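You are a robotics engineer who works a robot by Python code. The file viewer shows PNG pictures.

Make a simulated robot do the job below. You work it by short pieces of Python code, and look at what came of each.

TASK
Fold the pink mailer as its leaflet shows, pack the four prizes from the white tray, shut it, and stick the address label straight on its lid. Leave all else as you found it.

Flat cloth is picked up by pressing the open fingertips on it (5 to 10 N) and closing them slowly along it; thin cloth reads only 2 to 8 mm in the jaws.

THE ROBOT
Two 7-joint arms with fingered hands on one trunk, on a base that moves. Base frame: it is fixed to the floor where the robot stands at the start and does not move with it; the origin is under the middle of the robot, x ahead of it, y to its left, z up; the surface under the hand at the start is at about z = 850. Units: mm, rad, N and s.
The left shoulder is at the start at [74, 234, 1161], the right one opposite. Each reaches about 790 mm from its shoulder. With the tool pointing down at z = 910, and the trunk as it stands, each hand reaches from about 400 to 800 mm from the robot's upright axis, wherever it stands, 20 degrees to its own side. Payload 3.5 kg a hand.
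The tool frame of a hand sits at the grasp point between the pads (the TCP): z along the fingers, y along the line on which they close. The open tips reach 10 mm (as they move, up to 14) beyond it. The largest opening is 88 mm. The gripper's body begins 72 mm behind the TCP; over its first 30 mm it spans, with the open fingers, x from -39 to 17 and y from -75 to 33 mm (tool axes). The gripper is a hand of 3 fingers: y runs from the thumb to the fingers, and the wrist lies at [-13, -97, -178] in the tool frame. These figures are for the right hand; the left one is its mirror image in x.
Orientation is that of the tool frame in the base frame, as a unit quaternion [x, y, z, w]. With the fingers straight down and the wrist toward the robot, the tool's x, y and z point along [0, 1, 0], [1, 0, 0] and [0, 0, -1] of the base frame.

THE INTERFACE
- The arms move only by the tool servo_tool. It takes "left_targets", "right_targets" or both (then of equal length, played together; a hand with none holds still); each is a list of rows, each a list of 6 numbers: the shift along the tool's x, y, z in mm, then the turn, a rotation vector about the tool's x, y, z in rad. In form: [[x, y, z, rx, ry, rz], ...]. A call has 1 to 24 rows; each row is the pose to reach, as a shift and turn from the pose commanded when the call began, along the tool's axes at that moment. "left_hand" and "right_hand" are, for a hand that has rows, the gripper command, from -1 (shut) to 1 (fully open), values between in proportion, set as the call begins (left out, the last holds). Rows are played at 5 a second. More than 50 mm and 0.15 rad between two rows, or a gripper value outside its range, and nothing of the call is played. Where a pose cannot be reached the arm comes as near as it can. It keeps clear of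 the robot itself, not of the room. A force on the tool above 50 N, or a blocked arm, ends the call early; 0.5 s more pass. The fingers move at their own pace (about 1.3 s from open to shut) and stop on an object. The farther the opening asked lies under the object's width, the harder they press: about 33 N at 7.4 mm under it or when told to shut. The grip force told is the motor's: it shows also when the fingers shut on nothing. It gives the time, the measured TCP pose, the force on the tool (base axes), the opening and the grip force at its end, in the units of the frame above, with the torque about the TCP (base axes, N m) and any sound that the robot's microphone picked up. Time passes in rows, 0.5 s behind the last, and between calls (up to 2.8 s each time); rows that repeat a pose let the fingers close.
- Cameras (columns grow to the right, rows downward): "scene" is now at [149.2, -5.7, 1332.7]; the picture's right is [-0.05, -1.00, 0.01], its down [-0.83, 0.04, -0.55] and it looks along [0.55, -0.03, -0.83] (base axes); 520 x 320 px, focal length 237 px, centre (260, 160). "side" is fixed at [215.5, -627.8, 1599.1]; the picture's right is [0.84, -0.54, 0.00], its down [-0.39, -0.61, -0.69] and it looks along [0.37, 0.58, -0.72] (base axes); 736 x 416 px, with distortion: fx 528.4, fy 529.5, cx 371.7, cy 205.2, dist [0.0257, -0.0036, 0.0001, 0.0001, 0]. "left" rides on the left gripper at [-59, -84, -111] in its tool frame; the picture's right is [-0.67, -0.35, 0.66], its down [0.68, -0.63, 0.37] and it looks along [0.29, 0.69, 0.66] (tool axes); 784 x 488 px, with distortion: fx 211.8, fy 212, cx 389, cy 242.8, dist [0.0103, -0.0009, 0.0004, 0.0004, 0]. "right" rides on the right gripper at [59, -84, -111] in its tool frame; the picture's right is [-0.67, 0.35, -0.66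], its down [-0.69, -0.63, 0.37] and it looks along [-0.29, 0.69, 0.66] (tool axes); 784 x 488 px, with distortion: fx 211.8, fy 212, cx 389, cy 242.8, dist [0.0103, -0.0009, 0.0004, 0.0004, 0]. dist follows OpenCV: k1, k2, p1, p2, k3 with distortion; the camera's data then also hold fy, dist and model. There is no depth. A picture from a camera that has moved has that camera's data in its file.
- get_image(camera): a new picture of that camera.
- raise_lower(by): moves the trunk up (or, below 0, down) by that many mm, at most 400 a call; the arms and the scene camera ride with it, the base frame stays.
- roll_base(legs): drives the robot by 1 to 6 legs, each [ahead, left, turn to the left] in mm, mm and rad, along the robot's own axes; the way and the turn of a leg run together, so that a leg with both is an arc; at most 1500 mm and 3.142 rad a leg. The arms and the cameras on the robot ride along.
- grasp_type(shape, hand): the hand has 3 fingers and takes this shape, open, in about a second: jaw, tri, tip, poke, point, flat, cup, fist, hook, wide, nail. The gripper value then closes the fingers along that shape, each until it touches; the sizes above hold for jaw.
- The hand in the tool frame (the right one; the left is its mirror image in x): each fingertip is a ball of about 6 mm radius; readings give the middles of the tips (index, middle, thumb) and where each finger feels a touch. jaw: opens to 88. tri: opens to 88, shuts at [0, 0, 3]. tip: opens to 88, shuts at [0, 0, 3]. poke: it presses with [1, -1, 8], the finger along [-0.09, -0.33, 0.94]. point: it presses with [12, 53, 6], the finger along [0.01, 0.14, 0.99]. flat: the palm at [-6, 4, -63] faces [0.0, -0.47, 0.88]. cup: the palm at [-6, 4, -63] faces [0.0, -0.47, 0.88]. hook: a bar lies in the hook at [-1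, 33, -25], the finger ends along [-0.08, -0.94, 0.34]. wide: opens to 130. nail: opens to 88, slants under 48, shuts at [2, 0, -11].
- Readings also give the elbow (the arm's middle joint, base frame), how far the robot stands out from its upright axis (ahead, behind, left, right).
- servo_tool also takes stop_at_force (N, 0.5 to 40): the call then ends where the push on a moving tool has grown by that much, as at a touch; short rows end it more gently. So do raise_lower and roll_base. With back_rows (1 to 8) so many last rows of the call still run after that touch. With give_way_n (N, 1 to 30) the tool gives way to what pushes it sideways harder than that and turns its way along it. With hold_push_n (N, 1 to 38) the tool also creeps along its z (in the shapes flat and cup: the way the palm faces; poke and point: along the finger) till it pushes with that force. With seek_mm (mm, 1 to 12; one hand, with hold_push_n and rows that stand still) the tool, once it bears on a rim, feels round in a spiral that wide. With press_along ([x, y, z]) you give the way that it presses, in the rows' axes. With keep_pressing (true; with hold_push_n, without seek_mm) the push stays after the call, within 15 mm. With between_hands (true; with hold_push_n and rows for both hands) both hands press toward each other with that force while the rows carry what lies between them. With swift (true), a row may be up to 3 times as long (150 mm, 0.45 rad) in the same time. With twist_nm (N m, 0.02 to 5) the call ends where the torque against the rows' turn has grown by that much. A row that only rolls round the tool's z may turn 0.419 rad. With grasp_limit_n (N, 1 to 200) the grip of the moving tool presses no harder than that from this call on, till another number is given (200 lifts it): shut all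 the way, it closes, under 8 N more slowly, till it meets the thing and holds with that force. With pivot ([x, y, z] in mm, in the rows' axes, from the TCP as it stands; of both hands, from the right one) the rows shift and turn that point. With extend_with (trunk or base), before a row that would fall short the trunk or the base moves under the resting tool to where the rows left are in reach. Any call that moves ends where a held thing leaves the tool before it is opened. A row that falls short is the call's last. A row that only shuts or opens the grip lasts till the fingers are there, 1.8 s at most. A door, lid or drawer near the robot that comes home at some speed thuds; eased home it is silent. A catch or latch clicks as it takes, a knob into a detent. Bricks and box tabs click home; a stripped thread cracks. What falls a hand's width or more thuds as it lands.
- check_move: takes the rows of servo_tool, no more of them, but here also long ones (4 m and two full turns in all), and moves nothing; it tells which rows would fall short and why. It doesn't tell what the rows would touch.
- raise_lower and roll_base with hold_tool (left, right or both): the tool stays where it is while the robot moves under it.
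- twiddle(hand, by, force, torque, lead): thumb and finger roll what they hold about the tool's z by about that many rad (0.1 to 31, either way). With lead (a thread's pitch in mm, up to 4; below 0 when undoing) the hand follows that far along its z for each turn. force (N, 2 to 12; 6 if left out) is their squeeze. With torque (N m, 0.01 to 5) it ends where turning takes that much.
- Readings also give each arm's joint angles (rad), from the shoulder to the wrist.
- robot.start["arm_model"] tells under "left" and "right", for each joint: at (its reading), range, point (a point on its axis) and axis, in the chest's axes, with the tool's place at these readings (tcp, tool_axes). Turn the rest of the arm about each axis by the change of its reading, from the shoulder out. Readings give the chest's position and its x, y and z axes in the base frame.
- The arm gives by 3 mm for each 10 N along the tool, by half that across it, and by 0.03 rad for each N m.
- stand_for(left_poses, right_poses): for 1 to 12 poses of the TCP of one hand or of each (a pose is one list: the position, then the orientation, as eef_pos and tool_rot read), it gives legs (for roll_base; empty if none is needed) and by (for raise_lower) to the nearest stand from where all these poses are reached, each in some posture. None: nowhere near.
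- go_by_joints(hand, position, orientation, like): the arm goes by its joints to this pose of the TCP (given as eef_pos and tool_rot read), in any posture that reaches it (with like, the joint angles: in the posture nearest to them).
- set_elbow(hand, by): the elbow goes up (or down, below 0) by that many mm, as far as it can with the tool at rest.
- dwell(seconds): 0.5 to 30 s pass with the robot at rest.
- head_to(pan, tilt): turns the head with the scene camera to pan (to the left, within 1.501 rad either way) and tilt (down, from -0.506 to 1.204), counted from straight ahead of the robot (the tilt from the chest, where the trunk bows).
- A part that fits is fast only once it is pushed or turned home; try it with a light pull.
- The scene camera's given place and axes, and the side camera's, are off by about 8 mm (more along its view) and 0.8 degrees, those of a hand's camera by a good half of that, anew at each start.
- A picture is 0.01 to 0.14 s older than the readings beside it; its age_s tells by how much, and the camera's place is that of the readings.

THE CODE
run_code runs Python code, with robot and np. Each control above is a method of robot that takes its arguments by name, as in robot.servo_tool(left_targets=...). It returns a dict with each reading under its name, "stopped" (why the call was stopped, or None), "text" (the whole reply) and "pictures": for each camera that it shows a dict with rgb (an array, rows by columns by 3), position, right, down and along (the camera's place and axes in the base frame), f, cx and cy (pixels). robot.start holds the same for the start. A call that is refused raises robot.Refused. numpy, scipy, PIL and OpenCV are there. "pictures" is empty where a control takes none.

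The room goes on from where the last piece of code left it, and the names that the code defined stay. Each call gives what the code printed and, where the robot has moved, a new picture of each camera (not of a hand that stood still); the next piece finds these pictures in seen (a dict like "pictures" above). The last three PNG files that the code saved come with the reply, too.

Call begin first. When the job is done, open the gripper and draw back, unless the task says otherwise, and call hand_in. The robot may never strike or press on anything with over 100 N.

Request:
begin()

```text
The code runs in /workdir/runs/start0.
clock: 0.0
left_eef_pos: [546.4, 87.2, 1146.4]
left_tool_rot: [0.707, 0.707, 0.0, -0.001]
left_contact_force: [-0.3, 0.0, 0.1]
left_moment: [-0.01, 0.0, -0.01]
left_finger_gap: 87.5
left_grip_force: 0.1
left_shape: jaw
left_fingertips: [[-4.8, 49.1, 1.7], [8.8, 49.7, 3.0], [0.0, -49.2, 0.8]]
left_joint angles: [1.62, 0.764, -0.75, 1.716, 1.899, -2.311, 1.932]
left_elbow: [360.4, 336.4, 1190.7]
right_eef_pos: [474.4, -339.0, 1071.9]
right_tool_rot: [0.707, 0.707, 0.0, -0.001]
right_contact_force: [-0.5, -0.1, 0.3]
right_moment: [0.0, -0.04, 0.0]
right_finger_gap: 87.4
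right_grip_force: 0.0
right_shape: jaw
right_fingertips: [[4.2, 48.7, 1.0], [-8.7, 50.8, 2.4], [0.2, -50.5, 0.4]]
right_joint angles: [0.717, 1.41, -0.106, 2.091, 1.841, -1.848, 1.311]
right_elbow: [174.6, -519.8, 1129.6]
trunk travel left (down, up): [-225.0, 230.0]
robot x, y, heading: [2.3, -0.1, -0.0]
stands out: [609.0, 230.0, 406.0, 594.0]
chest position: [15.4, -1.3, 1146.9]
chest axes: [[0.9897, 0.0001, -0.1429], [0.0, 1.0, 0.001], [0.1429, -0.001, 0.9897]]
head pan, tilt: [-0.051, 0.841]
at 0 s; pictures: scene, right, left, side
```

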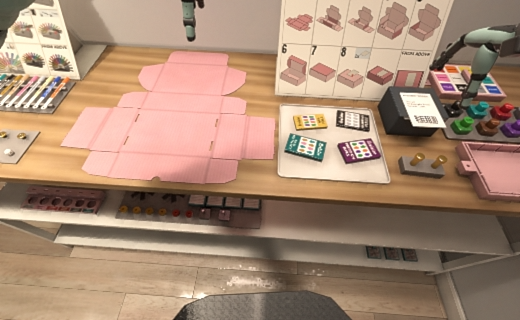

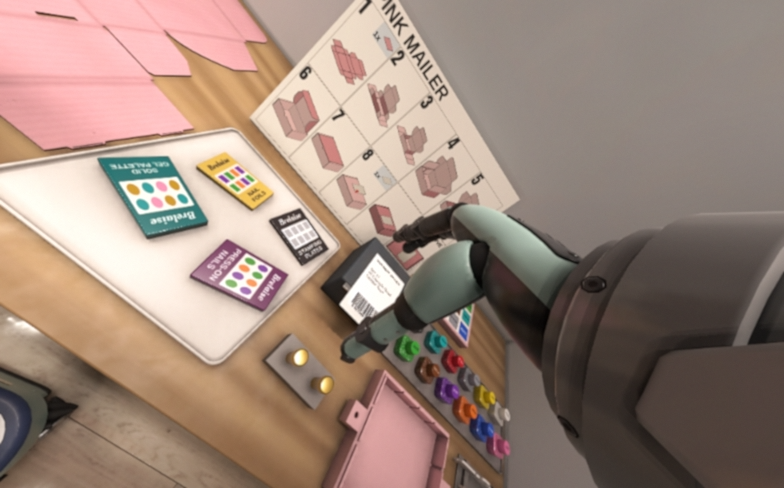

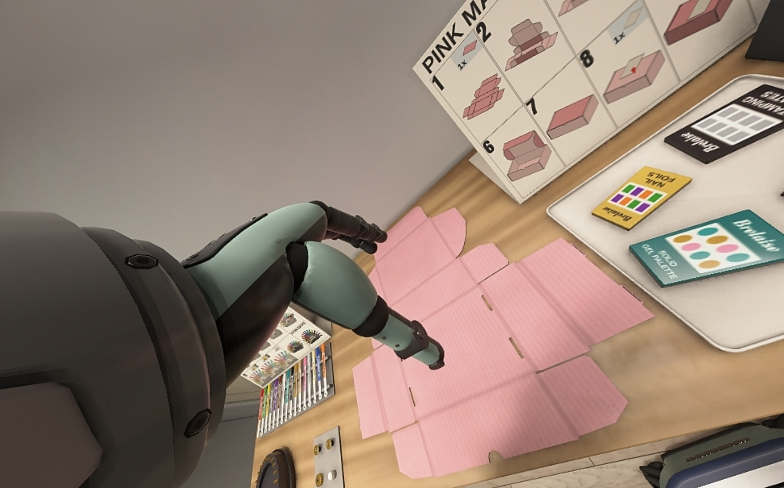

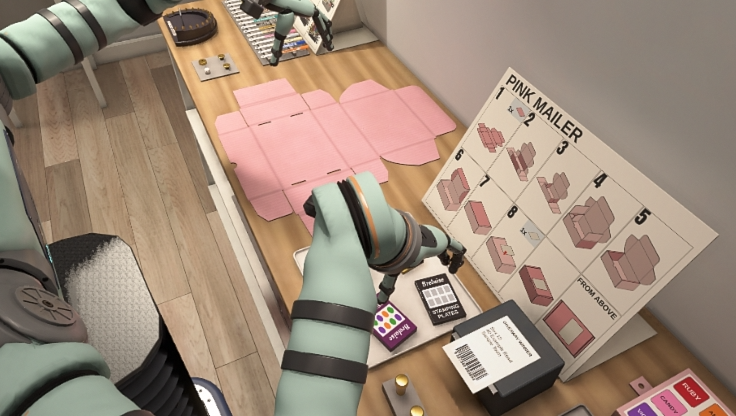

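```python
from PIL import Image
import cv2, json
print(robot.start.keys())
for k,v in robot.start['pictures'].items():
    print(k,{a:(b if a!='rgb' else b.shape) for a,b in v.items()})
print(robot.start['arm_model'])
def crop(img,box,s,name):
    im=Image.fromarray(img).crop(box); im=im.resize((int(im.width*s),int(im.height*s)),Image.LANCZOS); im.save(name)
P=robot.start['pictures']
crop(P['side']['rgb'],(410,50,736,400),3.5,'a.png')
crop(P['left']['rgb'],(400,0,784,220),3.5,'b.png')
crop(P['scene']['rgb'],(0,0,520,220),3,'c.png')
```

```text
dict_keys(['stopped', 'text', 'clock', 'left_eef_pos', 'left_tool_rot', 'left_contact_force', 'left_moment', 'left_finger_gap', 'left_grip_force', 'left_shape', 'left_fingertips', 'left_joint angles', 'left_elbow', 'right_eef_pos', 'right_tool_rot', 'right_contact_force', 'right_moment', 'right_finger_gap', 'right_grip_force', 'right_shape', 'right_fingertips', 'right_joint angles', 'right_elbow', 'trunk travel left (down, up)', 'robot x, y, heading', 'stands out', 'chest position', 'chest axes', 'head pan, tilt', 'pictures', 'arm_model'])
scene {'position': array([ 149.2,   -5.7, 1332.7]), 'right': array([-0.05  , -0.9987,  0.0062]), 'down': array([-0.8326,  0.0382, -0.5526]), 'along': array([ 0.5517, -0.0328, -0.8334]), 'f': 236.7, 'cx': 260.0, 'cy': 160.0, 'age_s': 0.094, 'rgb': (320, 520, 3)}
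right {'position': array([ 390.2, -281.2, 1182.8]), 'right': array([ 0.3501, -0.6697,  0.6548]), 'down': array([-0.631 , -0.6853, -0.3635]), 'along': array([ 0.6922, -0.2859, -0.6627]), 'f': 211.8, 'cx': 389.0, 'cy': 242.8, 'fy': 212.0, 'dist': array([ 0.0103, -0.0009,  0.0004,  0.0004,  0.    ]), 'model': 'radial', 'age_s': 0.073, 'rgb': (488, 784, 3)}
left {'position': array([ 461. ,   26.7, 1260. ]), 'right': array([-0.3491, -0.6687, -0.6564]), 'down': array([-0.6296,  0.6862, -0.3642]), 'along': array([ 0.694 ,  0.2862, -0.6607]), 'f': 211.8, 'cx': 389.0, 'cy': 242.8, 'fy': 212.0, 'dist': array([ 0.0103, -0.0009,  0.0004,  0.0004,  0.    ]), 'model': 'radial', 'age_s': 0.095, 'rgb': (488, 784, 3)}
side {'position': array([ 215.5, -627.8, 1599.1]), 'right': array([ 0.843 , -0.5378,  0.    ]), 'down': array([-0.3884, -0.6089, -0.6917]), 'along': array([ 0.372 ,  0.5831, -0.7222]), 'f': 528.4, 'cx': 371.7, 'cy': 205.2, 'fy': 529.5, 'dist': array([ 0.0257, -0.0036,  0.0001,  0.0001,  0.    ]), 'model': 'radial', 'age_s': 0.077, 'rgb': (416, 736, 3)}
{'left': {'at': [1.61897, 0.76393, -0.75032, 1.71583, 1.89927, -2.31099, 1.93225], 'range': [[-1.15192, 2.96706], [-0.40143, 2.56563], [-2.56563, 2.56563], [0.03491, 2.51327], [-2.86234, 2.86234], [-2.86234, 2.86234], [-3.00197, 3.00197]], 'point': [[36.2, 174.1, 0.6], [56.0, 235.4, 20.6], [136.7, 272.9, 36.5], [332.6, 337.1, 88.9], [371.6, 267.5, 142.1], [398.1, 101.6, 239.8], [437.2, 101.5, 201.2]], 'axis': [[0.0008, -0.9556, -0.2946], [-0.0512, -0.2942, 0.9544], [-0.8927, -0.4149, -0.1758], [0.3624, -0.4291, -0.8274], [-0.136, 0.8539, -0.5024], [-0.925, 0.3056, -0.2259], [-0.712, 0.0004, 0.7021]], 'slides': [False, False, False, False, False, False, False], 'tcp': [519.9, 88.8, 78.1], 'tool_axes': [[-0.0005, 1.0, -0.0011],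 [0.9893, 0.0006, 0.1461], [0.1461, -0.001, -0.9893]]}, 'right': {'at': [0.71785, 1.4097, -0.10647, 2.09143, 1.84097, -1.84883, 1.31161], 'range': [[-1.15192, 2.96706], [-0.40143, 2.56563], [-2.56563, 2.56563], [0.03491, 2.51327], [-2.86234, 2.86234], [-2.86234, 2.86234], [-3.00197, 3.00197]], 'point': [[36.1, -171.9, 1.0], [49.2, -237.8, 5.8], [75.6, -324.1, 0.9], [160.7, -519.0, 5.4], [230.6, -479.1, 57.5], [338.9, -350.1, 154.6], [378.0, -350.1, 115.9]], 'axis': [[-0.0011, -0.955, 0.2965], [-0.7512, -0.1949, -0.6307], [0.2927, -0.9547, -0.0536], [-0.5085, -0.2029, 0.8368], [0.5569, 0.6637, 0.4994], [0.9441, -0.2219, 0.2437], [0.7111, -0.0008, -0.7031]], 'slides': [False, False, False, False, False, False, False], 'tcp': [460.5, -337.6, -7.3], 'tool_axes': [[0.0002, 1.0, -0.001], [0.9895, 0.0, 0.1448], [0.1448, -0.001, -0.9895]]}}
at 0 s; pictures: a.png, b.png, c.png
```

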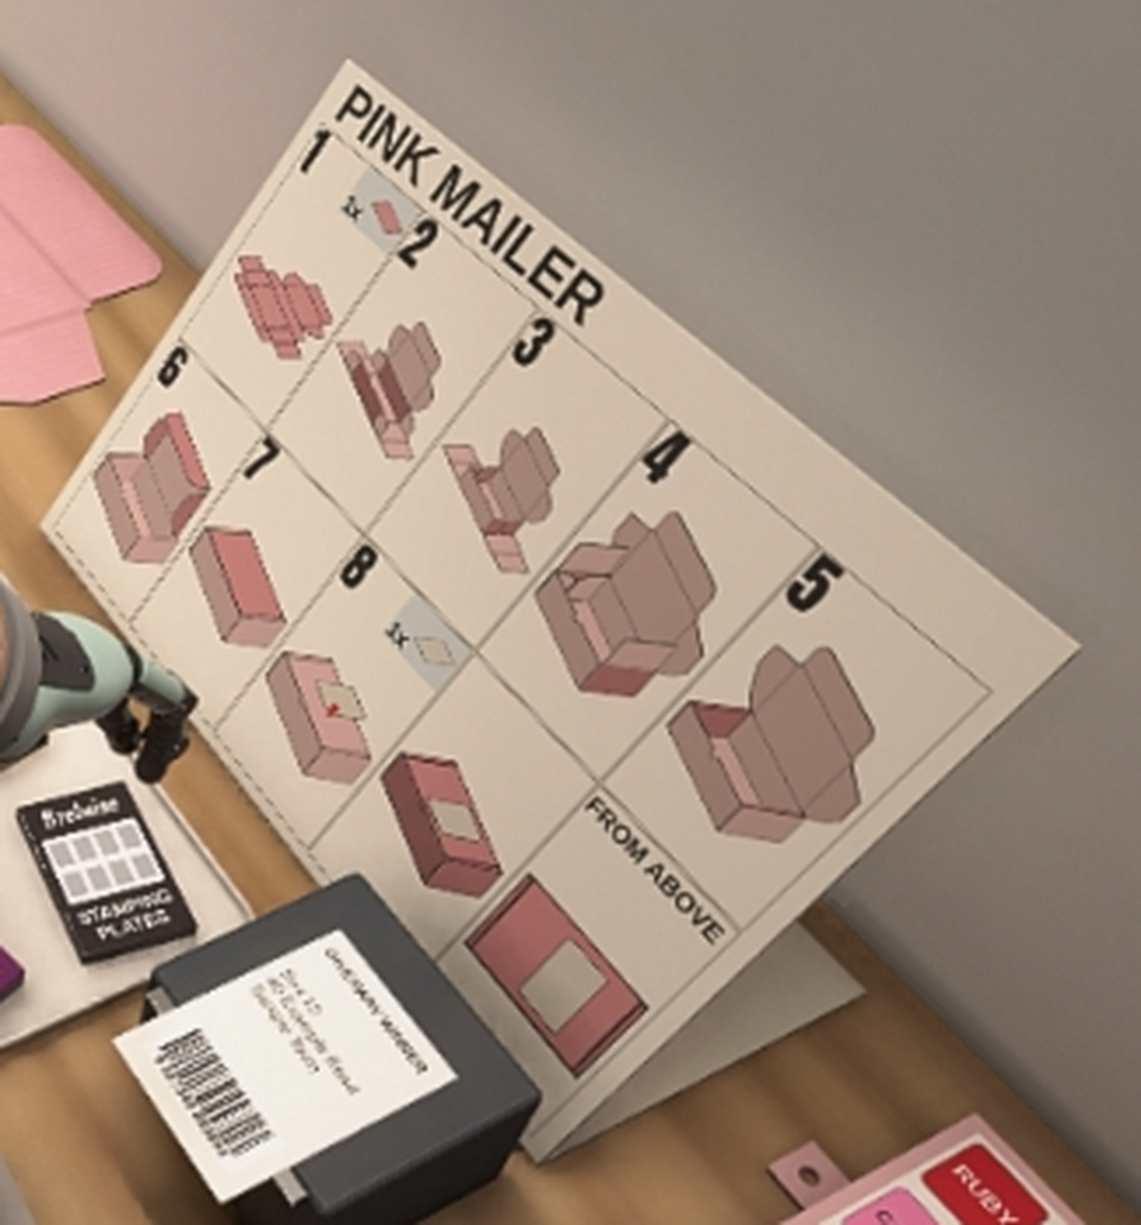

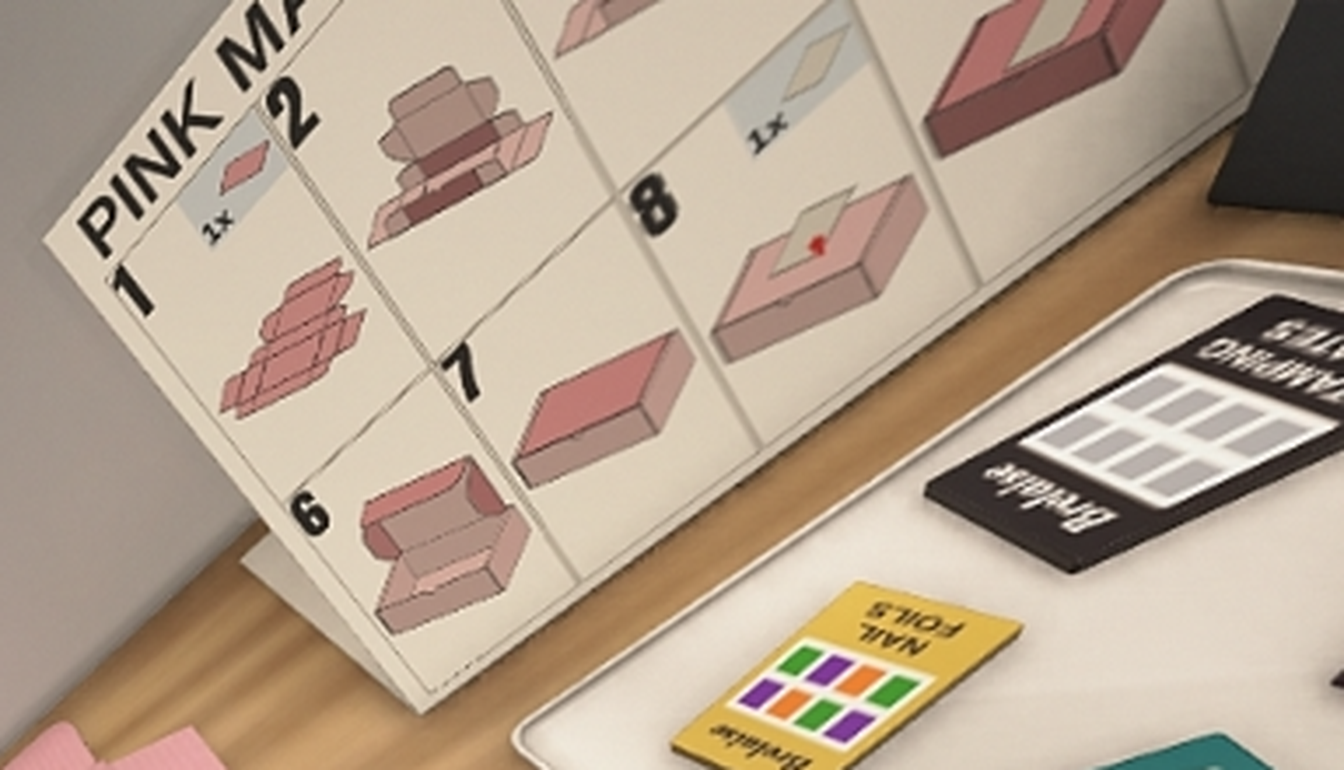

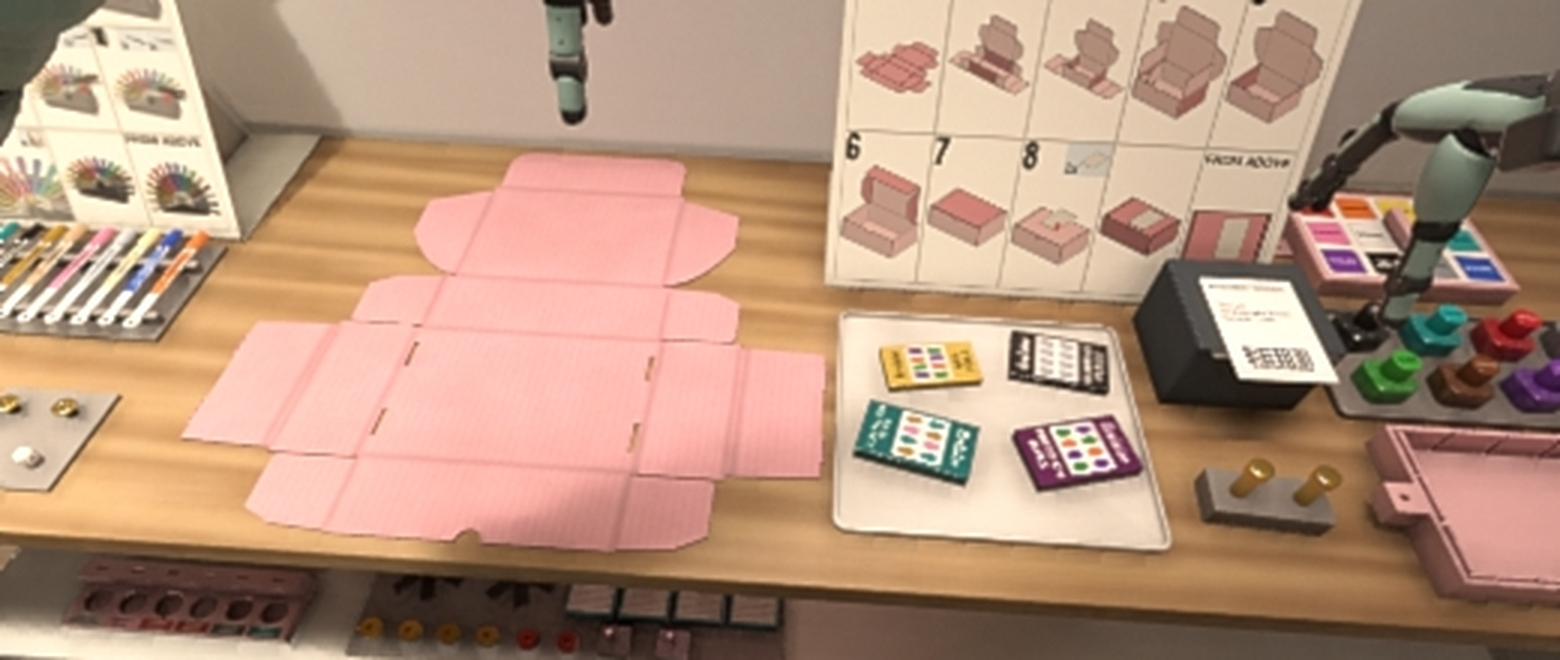

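```python
from scipy.spatial.transform import Rotation as Rot, Slerp
from PIL import ImageDraw
import time
np.set_printoptions(precision=1,suppress=True,linewidth=160)
def proj(c,pts):
    pts=np.atleast_2d(np.array(pts,float)); d=pts-c['position']
    x=d@c['right'];y=d@c['down'];z=d@c['along']
    z=np.where(z<1e-3,1e-3,z)
    x=x/z;y=y/z
    if 'dist' in c:
        k1,k2,p1,p2,k3=c['dist']; r2=np.minimum(x*x+y*y,8); f=1+k1*r2+k2*r2*r2
        x,y=x*f+2*p1*x*y+p2*(r2+2*x*x), y*f+p1*(r2+2*y*y)+2*p2*x*y
    return np.stack([c['cx']+c['f']*x,c['cy']+c.get('fy',c['f'])*y],-1)
def ray(c,u,v):
    K=np.array([[c['f'],0,c['cx']],[0,c.get('fy',c['f']),c['cy']],[0,0,1]])
    p=cv2.undistortPoints(np.array([[[u,v]]],float),K,np.array(c.get('dist',np.zeros(5)),float))[0,0]
    d=c['right']*p[0]+c['down']*p[1]+c['along']; return d/np.linalg.norm(d)
def onz(c,u,v,z=850):
    d=ray(c,u,v); return c['position']+d*(z-c['position'][2])/d[2]
def tri(obs):
    A=np.zeros((3,3));b=np.zeros(3)
    for c,u,v in obs:
        d=ray(c,u,v);M=np.eye(3)-np.outer(d,d);A+=M;b+=M@c['position']
    p=np.linalg.solve(A,b)
    return p,[float(np.linalg.norm(np.cross(p-c['position'],ray(c,u,v)))) for c,u,v in obs]
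def ortho(c,xr,yr,z=850,s=2,name=None,grid=50):
    xs=np.arange(xr[1],xr[0],-1/s); ys=np.arange(yr[1],yr[0],-1/s)
    X,Y=np.meshgrid(xs,ys,indexing='ij')
    uv=proj(c,np.stack([X.ravel(),Y.ravel(),np.full(X.size,z)],-1)).reshape(*X.shape,2).astype(np.float32)
    im=cv2.remap(c['rgb'],uv[...,0],uv[...,1],cv2.INTER_CUBIC)
    im=Image.fromarray(im); d=ImageDraw.Draw(im,'RGBA')
    if grid:
        for x in range(int(np.ceil(xr[0]/grid)*grid),int(xr[1]),grid):
            r=(xr[1]-x)*s; d.line([(0,r),(im.width,r)],fill=(0,0,255,70)); d.text((2,r),str(x),fill=(0,0,255,255))
        for y in range(int(np.ceil(yr[0]/grid)*grid),int(yr[1]),grid):
            q=(yr[1]-y)*s; d.line([(q,0),(q,im.height)],fill=(0,0,255,70)); d.text((q+2,2),str(y),fill=(0,0,255,255))
    if name: im.save(name)
    return im
ortho(P['scene'],(350,900),(-150,500),name='a.png')
ortho(P['side'],(350,900),(-150,500),name='b.png')
ortho(P['left'],(350,900),(-150,500),name='c.png')
```

```text
at 0 s; pictures: a.png, b.png, c.png
```

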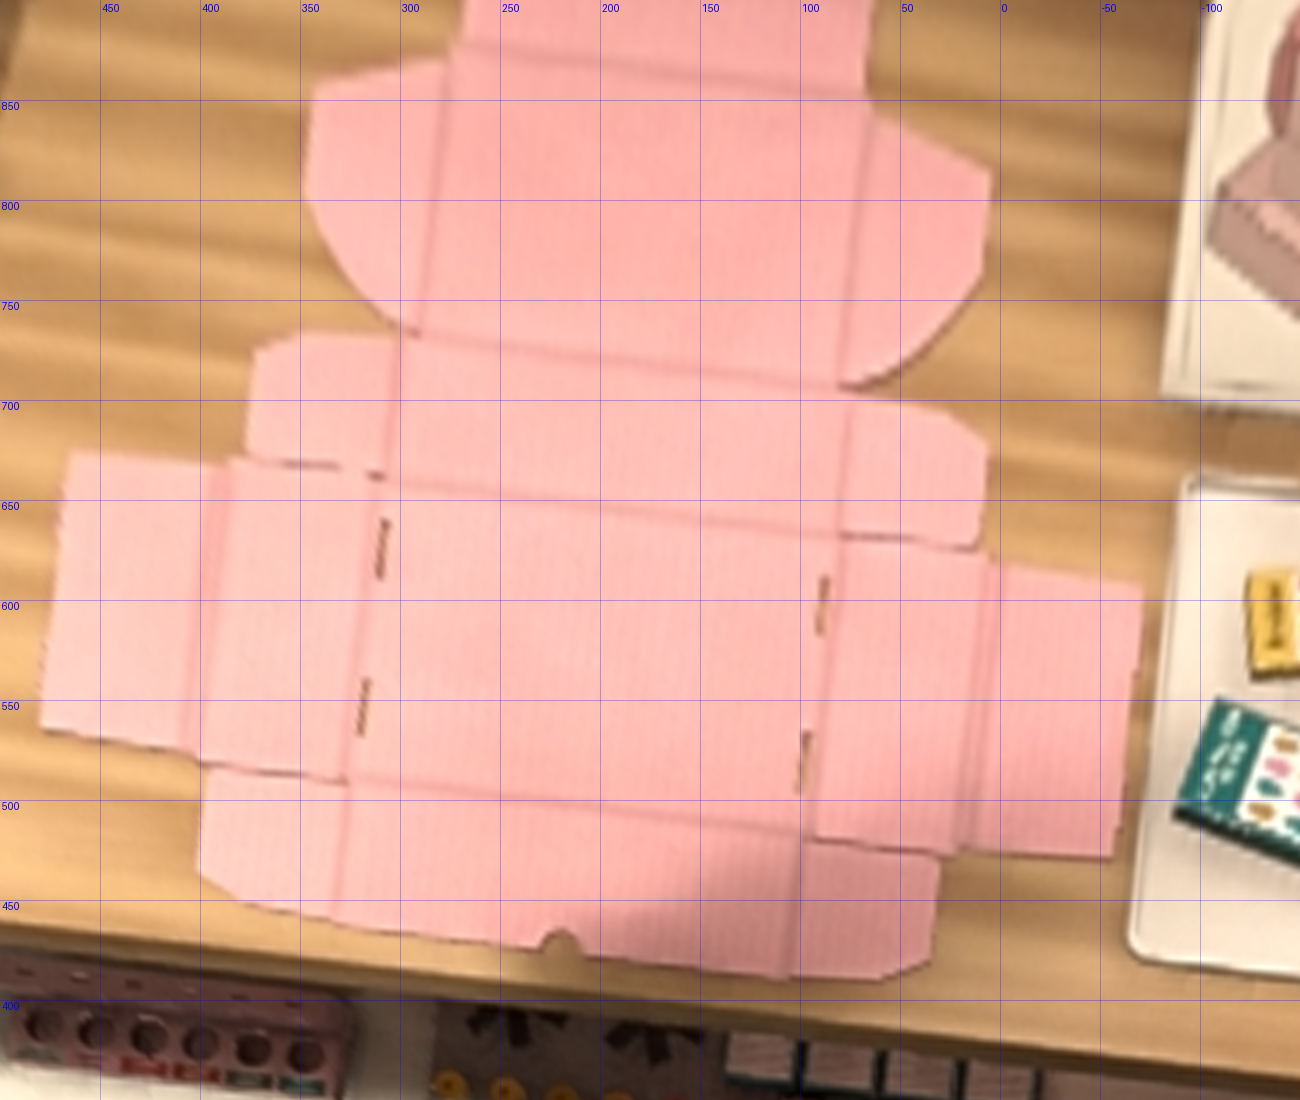

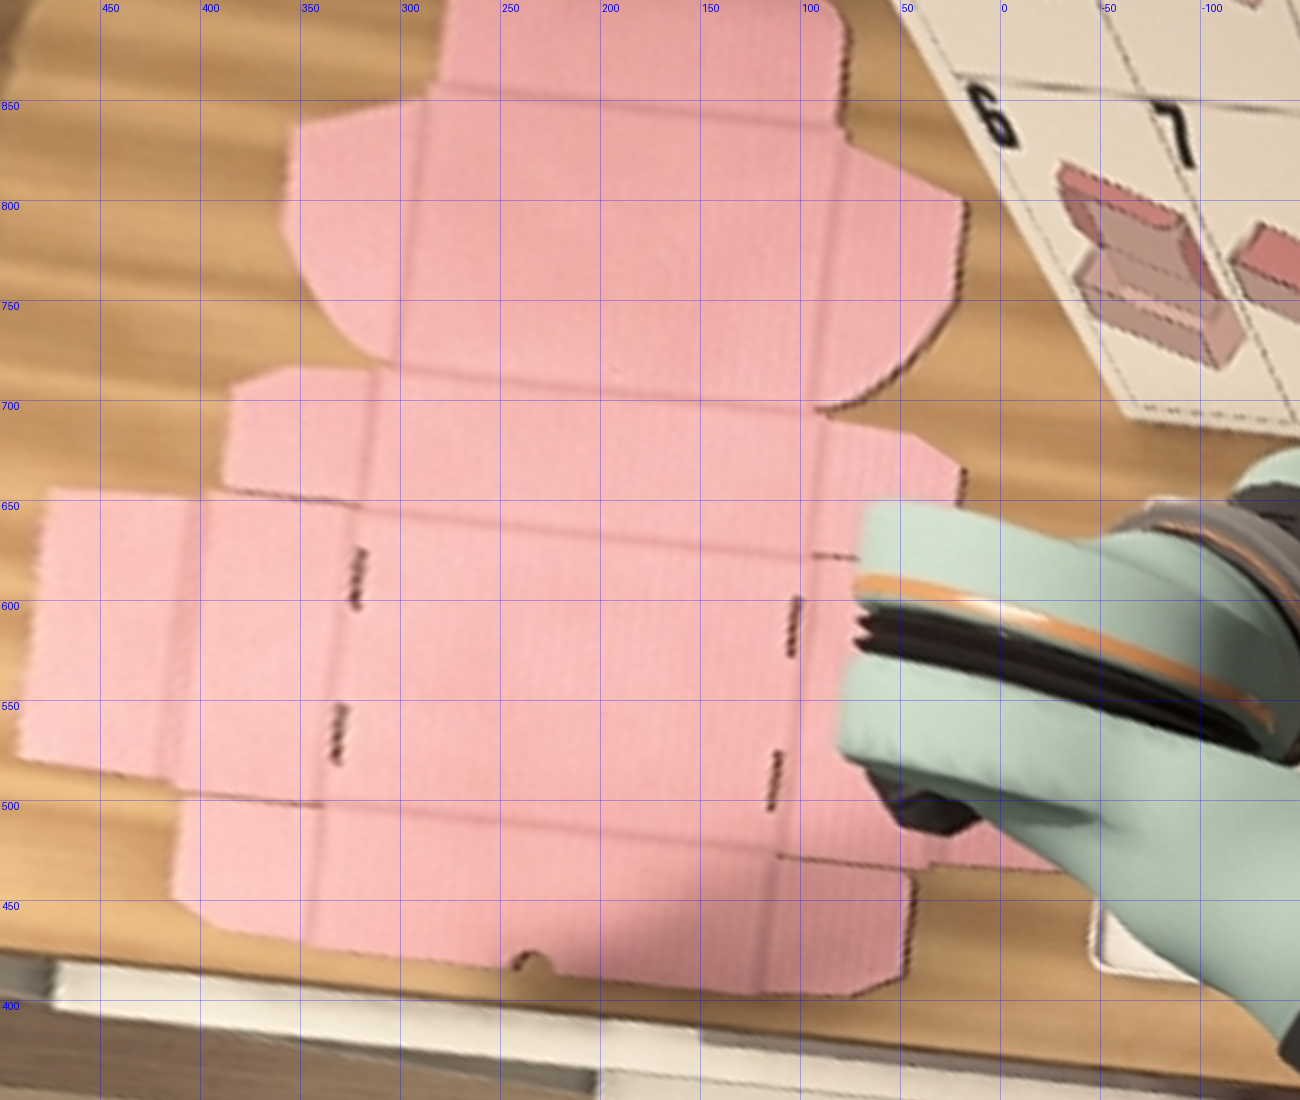

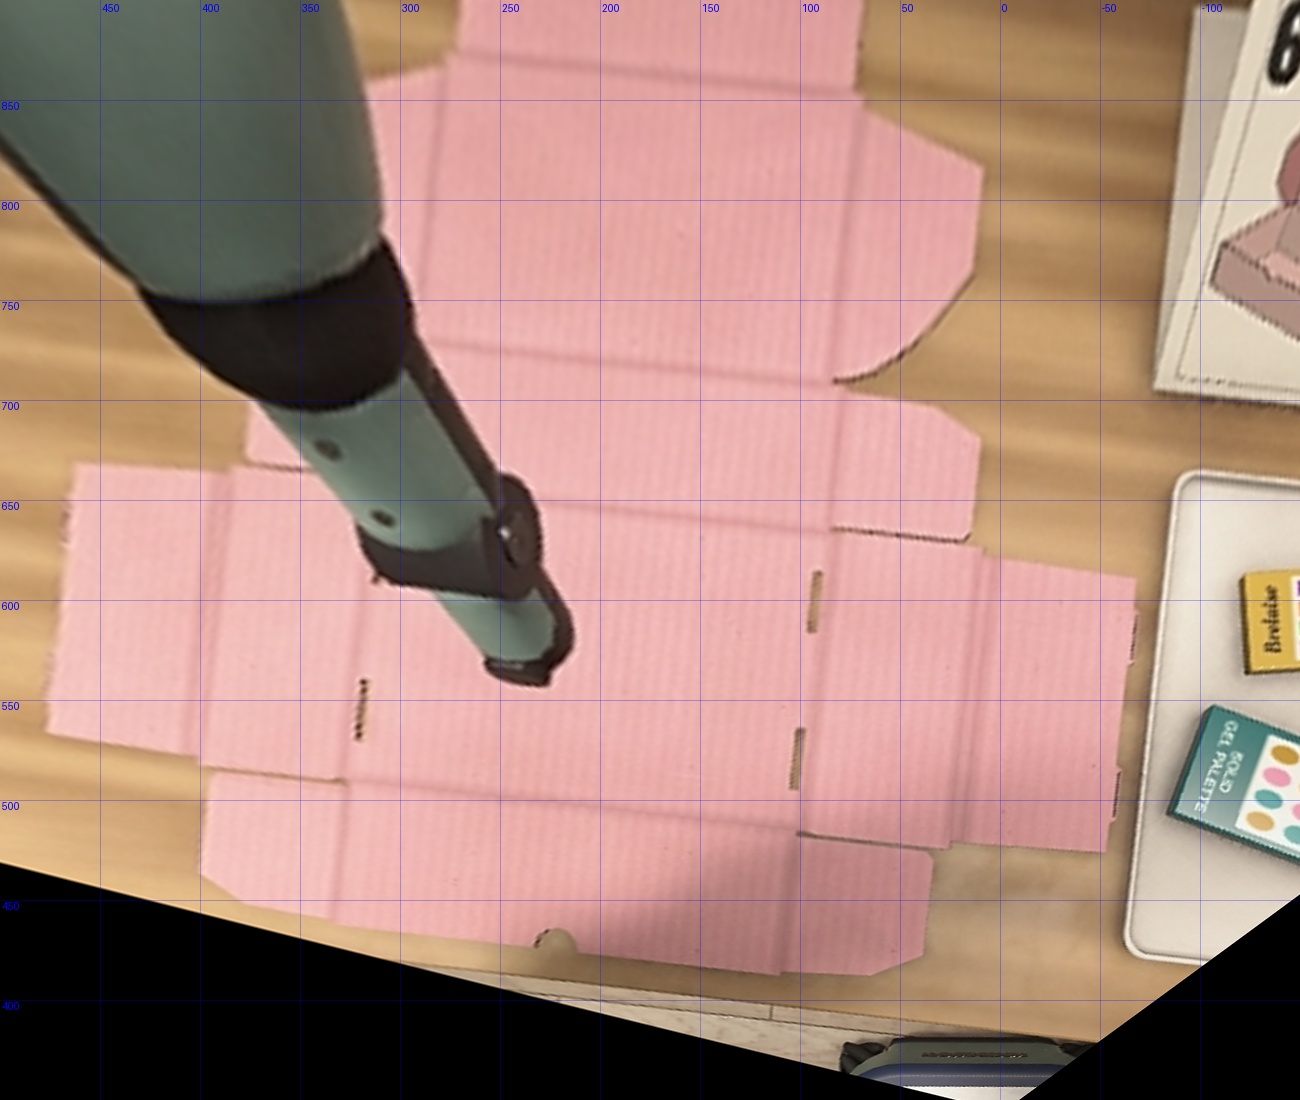

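```python
S={'last':robot.start}
CMD={}
def meas(h):
    r=S['last']; return np.array(r[h+'_eef_pos'],float),Rot.from_quat(r[h+'_tool_rot'])
for h in ('left','right'): CMD[h]=meas(h)
def upd(r,resync=()):
    if 'left_eef_pos' in r: S['last']=r
    for h in resync: CMD[h]=meas(h)
    return r
def rep(r,hs=('left','right')):
    for h in hs:
        p,R=meas(h)
        print(h[0].upper(),'p',p,'cmd-p',CMD[h][0]-p,'dR %.3f'%(CMD[h][1]*R.inv()).magnitude(),'F',np.array(r[h+'_contact_force']),'gap',r[h+'_finger_gap'],'gf',r[h+'_grip_force'])
    ex=[l for l in r['text'].split('\n') if any(w in l.lower() for w in ('sound','touch','short','stop','click','heard','thud'))]
    if r['stopped']: print('STOPPED:',r['stopped'])
    if ex: print('  |',' | '.join(ex))
def interp(p0,R0,p1,R1,n):
    sl=Slerp([0,1],Rot.concatenate([R0,R1]))
    return [(p0+(p1-p0)*t,sl(t)) for t in np.arange(1,n+1)/n]
def nsteps(p0,R0,p1,R1,step,rs):
    return max(1,int(np.ceil(np.linalg.norm(p1-p0)/step)),int(np.ceil((R0.inv()*R1).magnitude()/rs)))
def torows(h,poses):
    p0,R0=CMD[h]
    return [[float(x) for x in list(R0.inv().apply(p-p0))+list((R0.inv()*R).as_rotvec())] for p,R in poses]
def expand(h,wps,step,rs):
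    p,R=CMD[h]; out=[]
    for w in wps:
        p1=np.array(w[0],float) if w[0] is not None else p; R1=w[1] if w[1] is not None else R
        out+=interp(p,R,p1,R1,nsteps(p,R,p1,R1,step,rs)); p,R=p1,R1
    return out
def play(L=None,R=None,lg=None,rg=None,quiet=False,**kw):
    n=max(len(L or []),len(R or []))
    D={}
    if L: D['left']=L+[L[-1]]*(n-len(L))
    if R: D['right']=R+[R[-1]]*(n-len(R))
    for i in range(0,n,24):
        a=dict(kw)
        for h in D: a[h+'_targets']=torows(h,D[h][i:i+24])
        if lg is not None: a['left_hand']=lg
        if rg is not None: a['right_hand']=rg
        r=upd(robot.servo_tool(**a))
        bad=r['stopped'] or 'hold_push_n' in kw or 'give_way_n' in kw
        for h in D:
            CMD[h]=D[h][i:i+24][-1]
            if bad or np.linalg.norm(CMD[h][0]-meas(h)[0])>12: CMD[h]=meas(h)
        if r['stopped']: break
    if not quiet: rep(r,list(D))
    return r
def mv(h,*wps,step=40,rs=0.13,g=None,**kw):
    ps=expand(h,wps,step,rs)
    return play(L=ps,lg=g,**kw) if h=='left' else play(R=ps,rg=g,**kw)
def chk(h,*wps):
    r=robot.check_move(**{h+'_targets':torows(h,[(np.array(p,float),R) for p,R in wps])}); print(r['text']); return r
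def RZ(d): return Rot.from_euler('z',d,degrees=True)
def RY(d): return Rot.from_euler('y',d,degrees=True)
def RX(d): return Rot.from_euler('x',d,degrees=True)
DOWN=Rot.from_matrix(np.array([[0,1,0],[1,0,0],[0,0,-1]],float).T)
def pic(cam):
    r=robot.get_image(camera=cam); return r['pictures'][cam]
chk('right',([560,-260,1060],RY(-25)*RZ(15)*DOWN))
```

```text
every row is in reach
right fingertips at the last pose, as now bent (base frame): [[601.0, -242.0, 1079.0], [606.0, -255.0, 1080.0], [515.0, -273.0, 1040.0]]
at 0 s; pictures: scene, side
```

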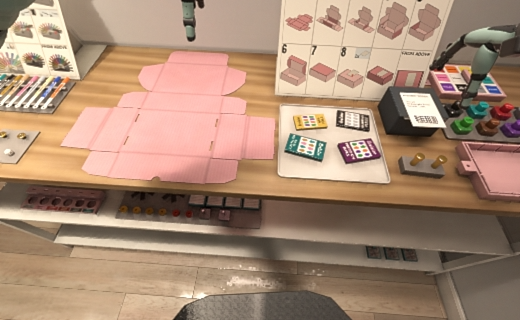

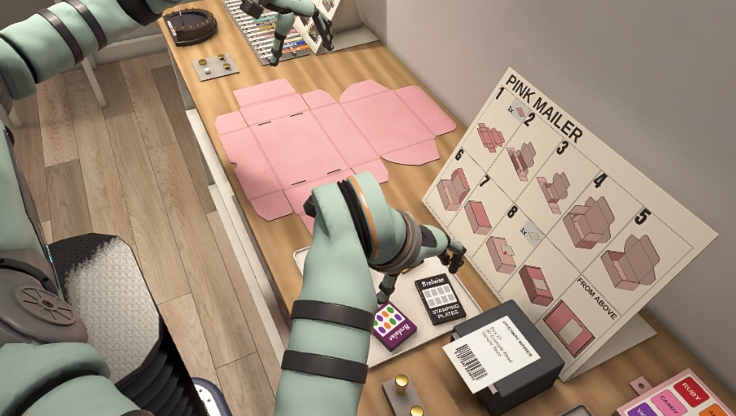

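```python
print(tri([(P['side'],509,67),(P['left'],413,68)]))
print(tri([(P['side'],718,235),(P['right'],519,202)]))
print(onz(P['side'],562,382),onz(P['left'],521,203),onz(P['scene'],275,94))
print('label corners',tri([(P['side'],442,347),(P['right'],339,305),(P['scene'],410.5,126)]),tri([(P['side'],508,316),(P['right'],378,253),(P['scene'],400,92.5)]))
print('wall',onz(P['scene'],110,46),onz(P['scene'],270,54))
r=mv('right',([580,-330,1040],DOWN))
```

```text
(array([ 836. ,  -87.4, 1116.7]), [3.6605495661620226, 3.6605495661623606])
(array([ 791.6, -500. , 1108.8]), [1.781140078585172, 1.7811400785850628])
[ 644.3 -479.4  850. ] [705.1 -78.7 850. ] [704.3 -81.6 850. ]
label corners (array([ 499.8, -370.4,  927.9]), [3.052432851990598, 6.949782122692719, 4.277285804975228]) (array([ 607.2, -382.4,  933.3]), [1.6031105911245822, 6.785876712878946, 5.214686598233059])
wall [981.1 485.9 850. ] [909.5 -81.6 850. ]
R p [ 580.7 -330.7 1040.9] cmd-p [-0.7  0.7 -0.9] dR 0.002 F [ 0.7 -0.8  0.6] gap 87.6 gf 0.0
at 2 s; pictures: scene, right, side
```

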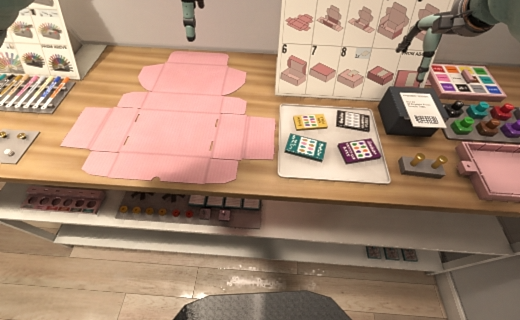

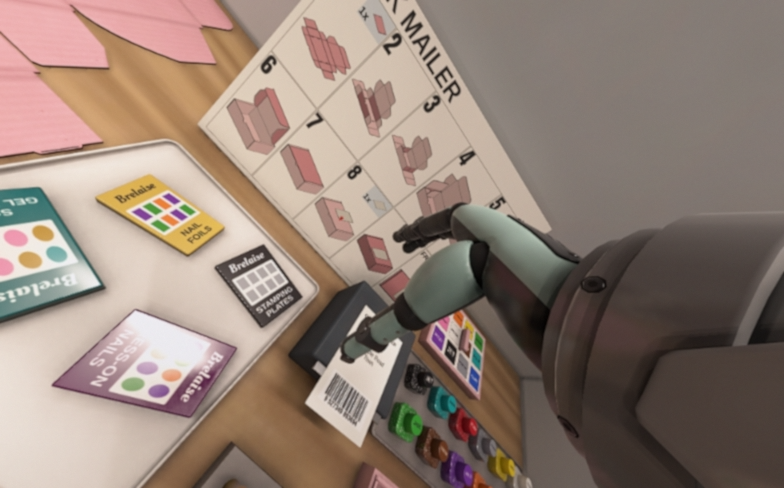

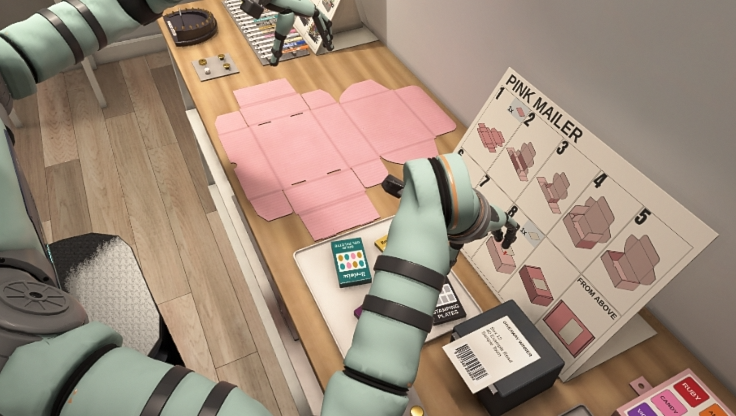

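```python
def rect(c,o,ex,ey,w,h,s,name=None):
    U,V=np.meshgrid(np.arange(0,w,1/s),np.arange(0,h,1/s))
    pts=o+U.reshape(-1,1)*ex+V.reshape(-1,1)*ey
    uv=proj(c,pts).reshape(*U.shape,2).astype(np.float32)
    im=Image.fromarray(cv2.remap(c['rgb'],uv[...,0],uv[...,1],cv2.INTER_CUBIC))
    if name: im.save(name)
    return im
o=np.array([836,-87,1117.]);ex=np.array([791.6,-500,1112])-o;ex/=np.linalg.norm(ex);ey=np.array([705,-79,850.])-o;ey-=ex*(ey@ex);ey/=np.linalg.norm(ey)
rect(P['side'],o-15*ex,ex,ey,450,310,3,'a.png')
r=mv('right',([660,-400,1060],RY(-15)*DOWN))
c=pic('right'); rect(c,o-15*ex,ex,ey,450,310,3,'b.png')
```

```text
R p [ 659.7 -400.9 1060.7] cmd-p [ 0.3  0.9 -0.7] dR 0.003 F [0.6 0.4 0.7] gap 87.6 gf 0.1
at 3 s; pictures: scene, right, side, a.png, b.png
```

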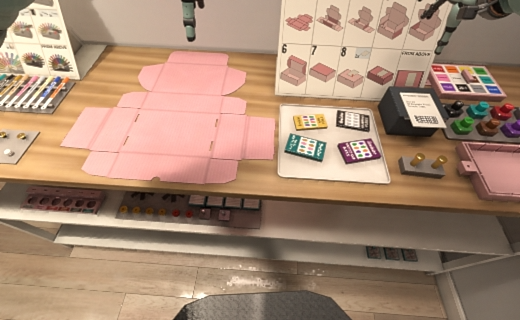

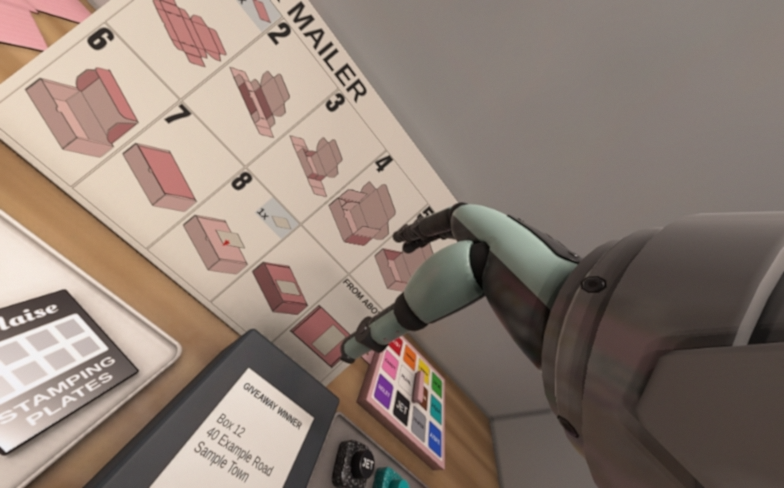

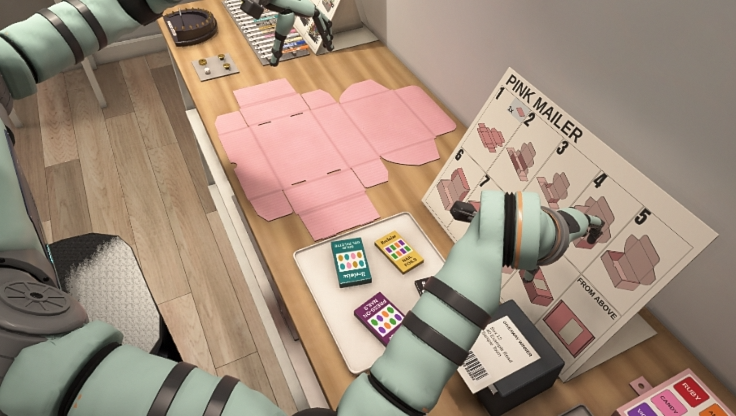

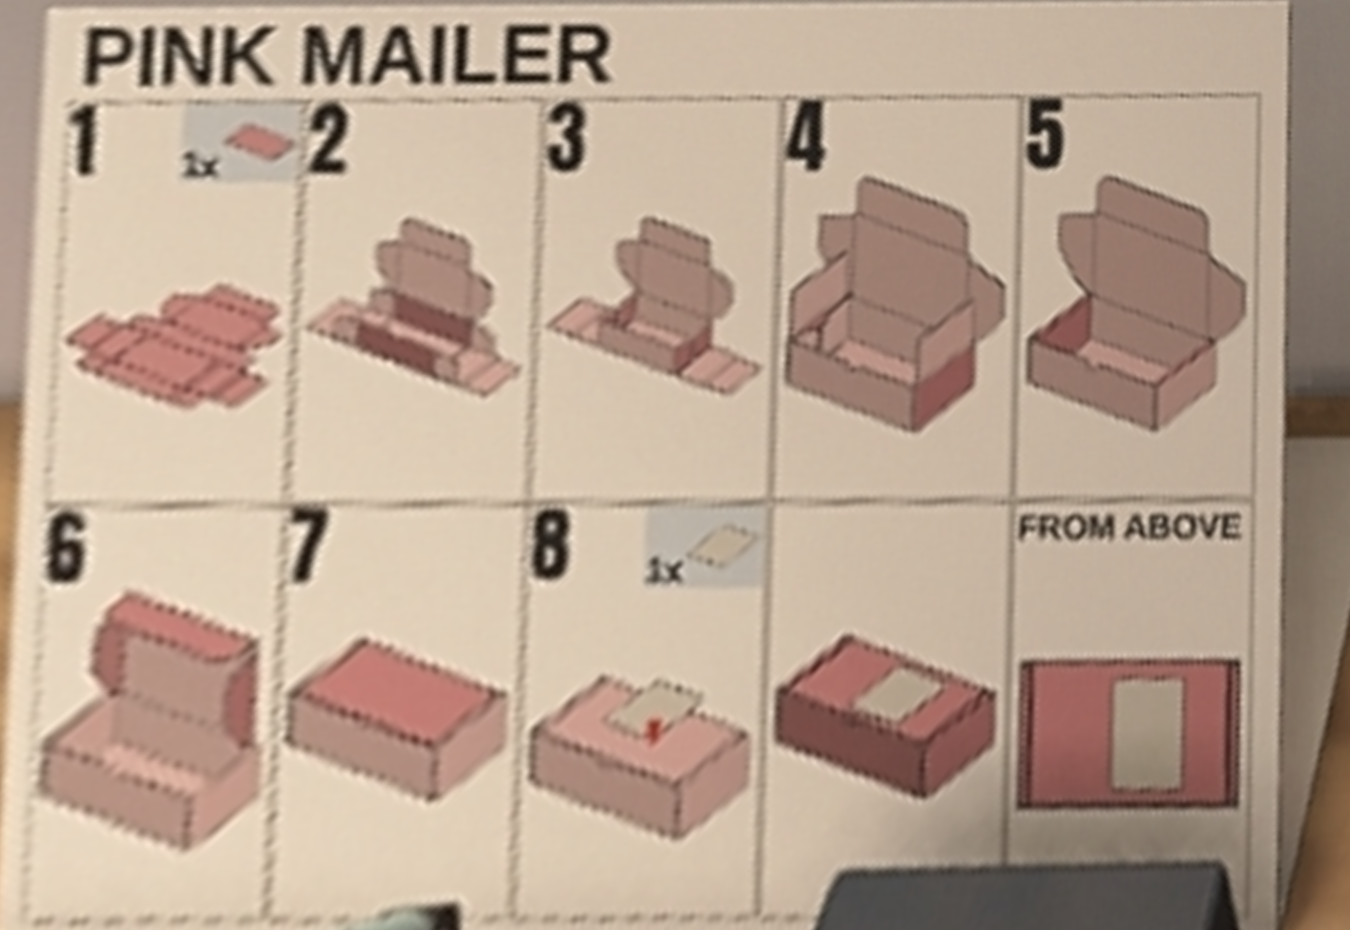

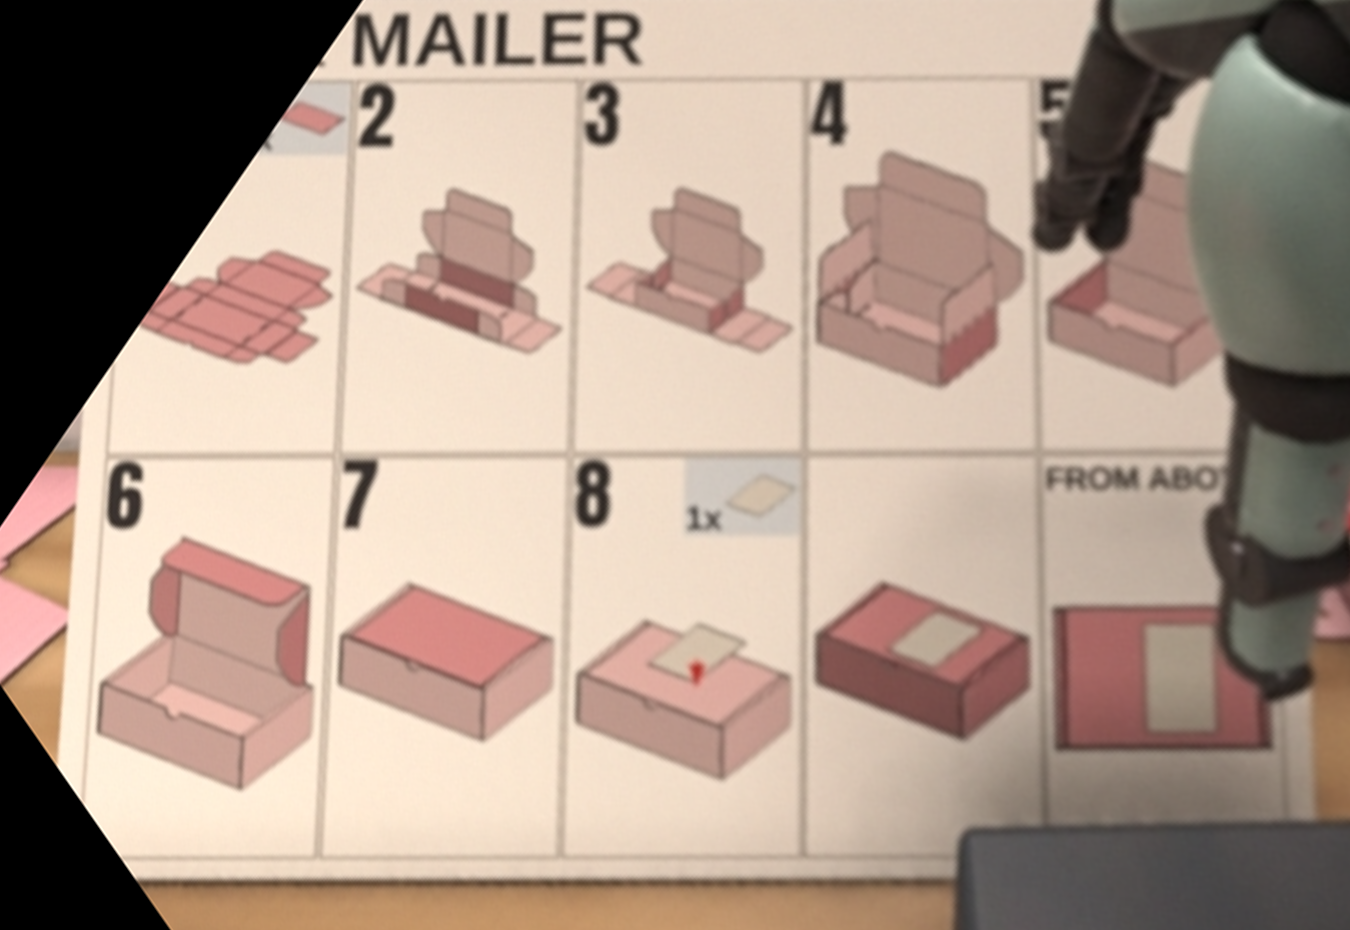

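```python
r=mv('right',([480,-300,1100],DOWN))
r=mv('left',([480,200,1100],DOWN))
r=upd(robot.roll_base(legs=[[0,255,0],[0,0,-0.11]]),('left','right'))
print(r['text'])
r=upd(robot.head_to(pan=0,tilt=0.75))
```

```text
R p [ 479.  -299.4 1101. ] cmd-p [ 1.  -0.6 -1. ] dR 0.004 F [0.3 0.2 0. ] gap 87.6 gf 0.0
L p [ 475.3  201.6 1102. ] cmd-p [ 4.7 -1.6 -2. ] dR 0.002 F [-1.   0.1  0.3] gap 87.5 gf 0.1
clock: 9.7
left_eef_pos: [494.6, 402.2, 1101.8]
left_tool_rot: [0.744, 0.668, -0.001, -0.001]
left_contact_force: [0.3, 0.1, -0.3]
left_moment: [0.03, 0.0, 0.0]
left_finger_gap: 87.5
left_grip_force: 0.0
left_shape: jaw
left_fingertips: [[-4.8, 49.1, 1.7], [8.8, 49.7, 3.0], [0.0, -49.2, 0.8]]
left_joint angles: [1.286, 1.157, -0.564, 2.154, 1.962, -2.197, 1.881]
left_elbow: [327.4, 676.5, 1156.1]
right_eef_pos: [442.9, -94.2, 1101.7]
right_tool_rot: [0.743, 0.669, -0.002, 0.002]
right_contact_force: [0.3, 0.9, 0.5]
right_moment: [0.01, 0.02, -0.03]
right_finger_gap: 87.6
right_grip_force: 0.0
right_shape: jaw
right_fingertips: [[4.2, 48.7, 1.0], [-8.7, 50.8, 2.4], [0.2, -50.5, 0.4]]
right_joint angles: [0.988, 1.375, -0.293, 2.098, 1.92, -1.974, 1.484]
right_elbow: [153.2, -270.8, 1152.0]
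trunk travel left (down, up): [-226.0, 229.0]
robot x, y, heading: [1.4, 251.6, -0.11]
stands out: [542.0, 246.0, 526.0, 579.0]
chest position: [16.3, 252.0, 1149.9]
chest axes: [[0.9842, -0.1065, -0.1416], [0.1077, 0.9942, 0.0005], [0.1407, -0.0157, 0.9899]]
head pan, tilt: [-0.051, 0.841]
at 11 s; pictures: scene, right, left, side
```

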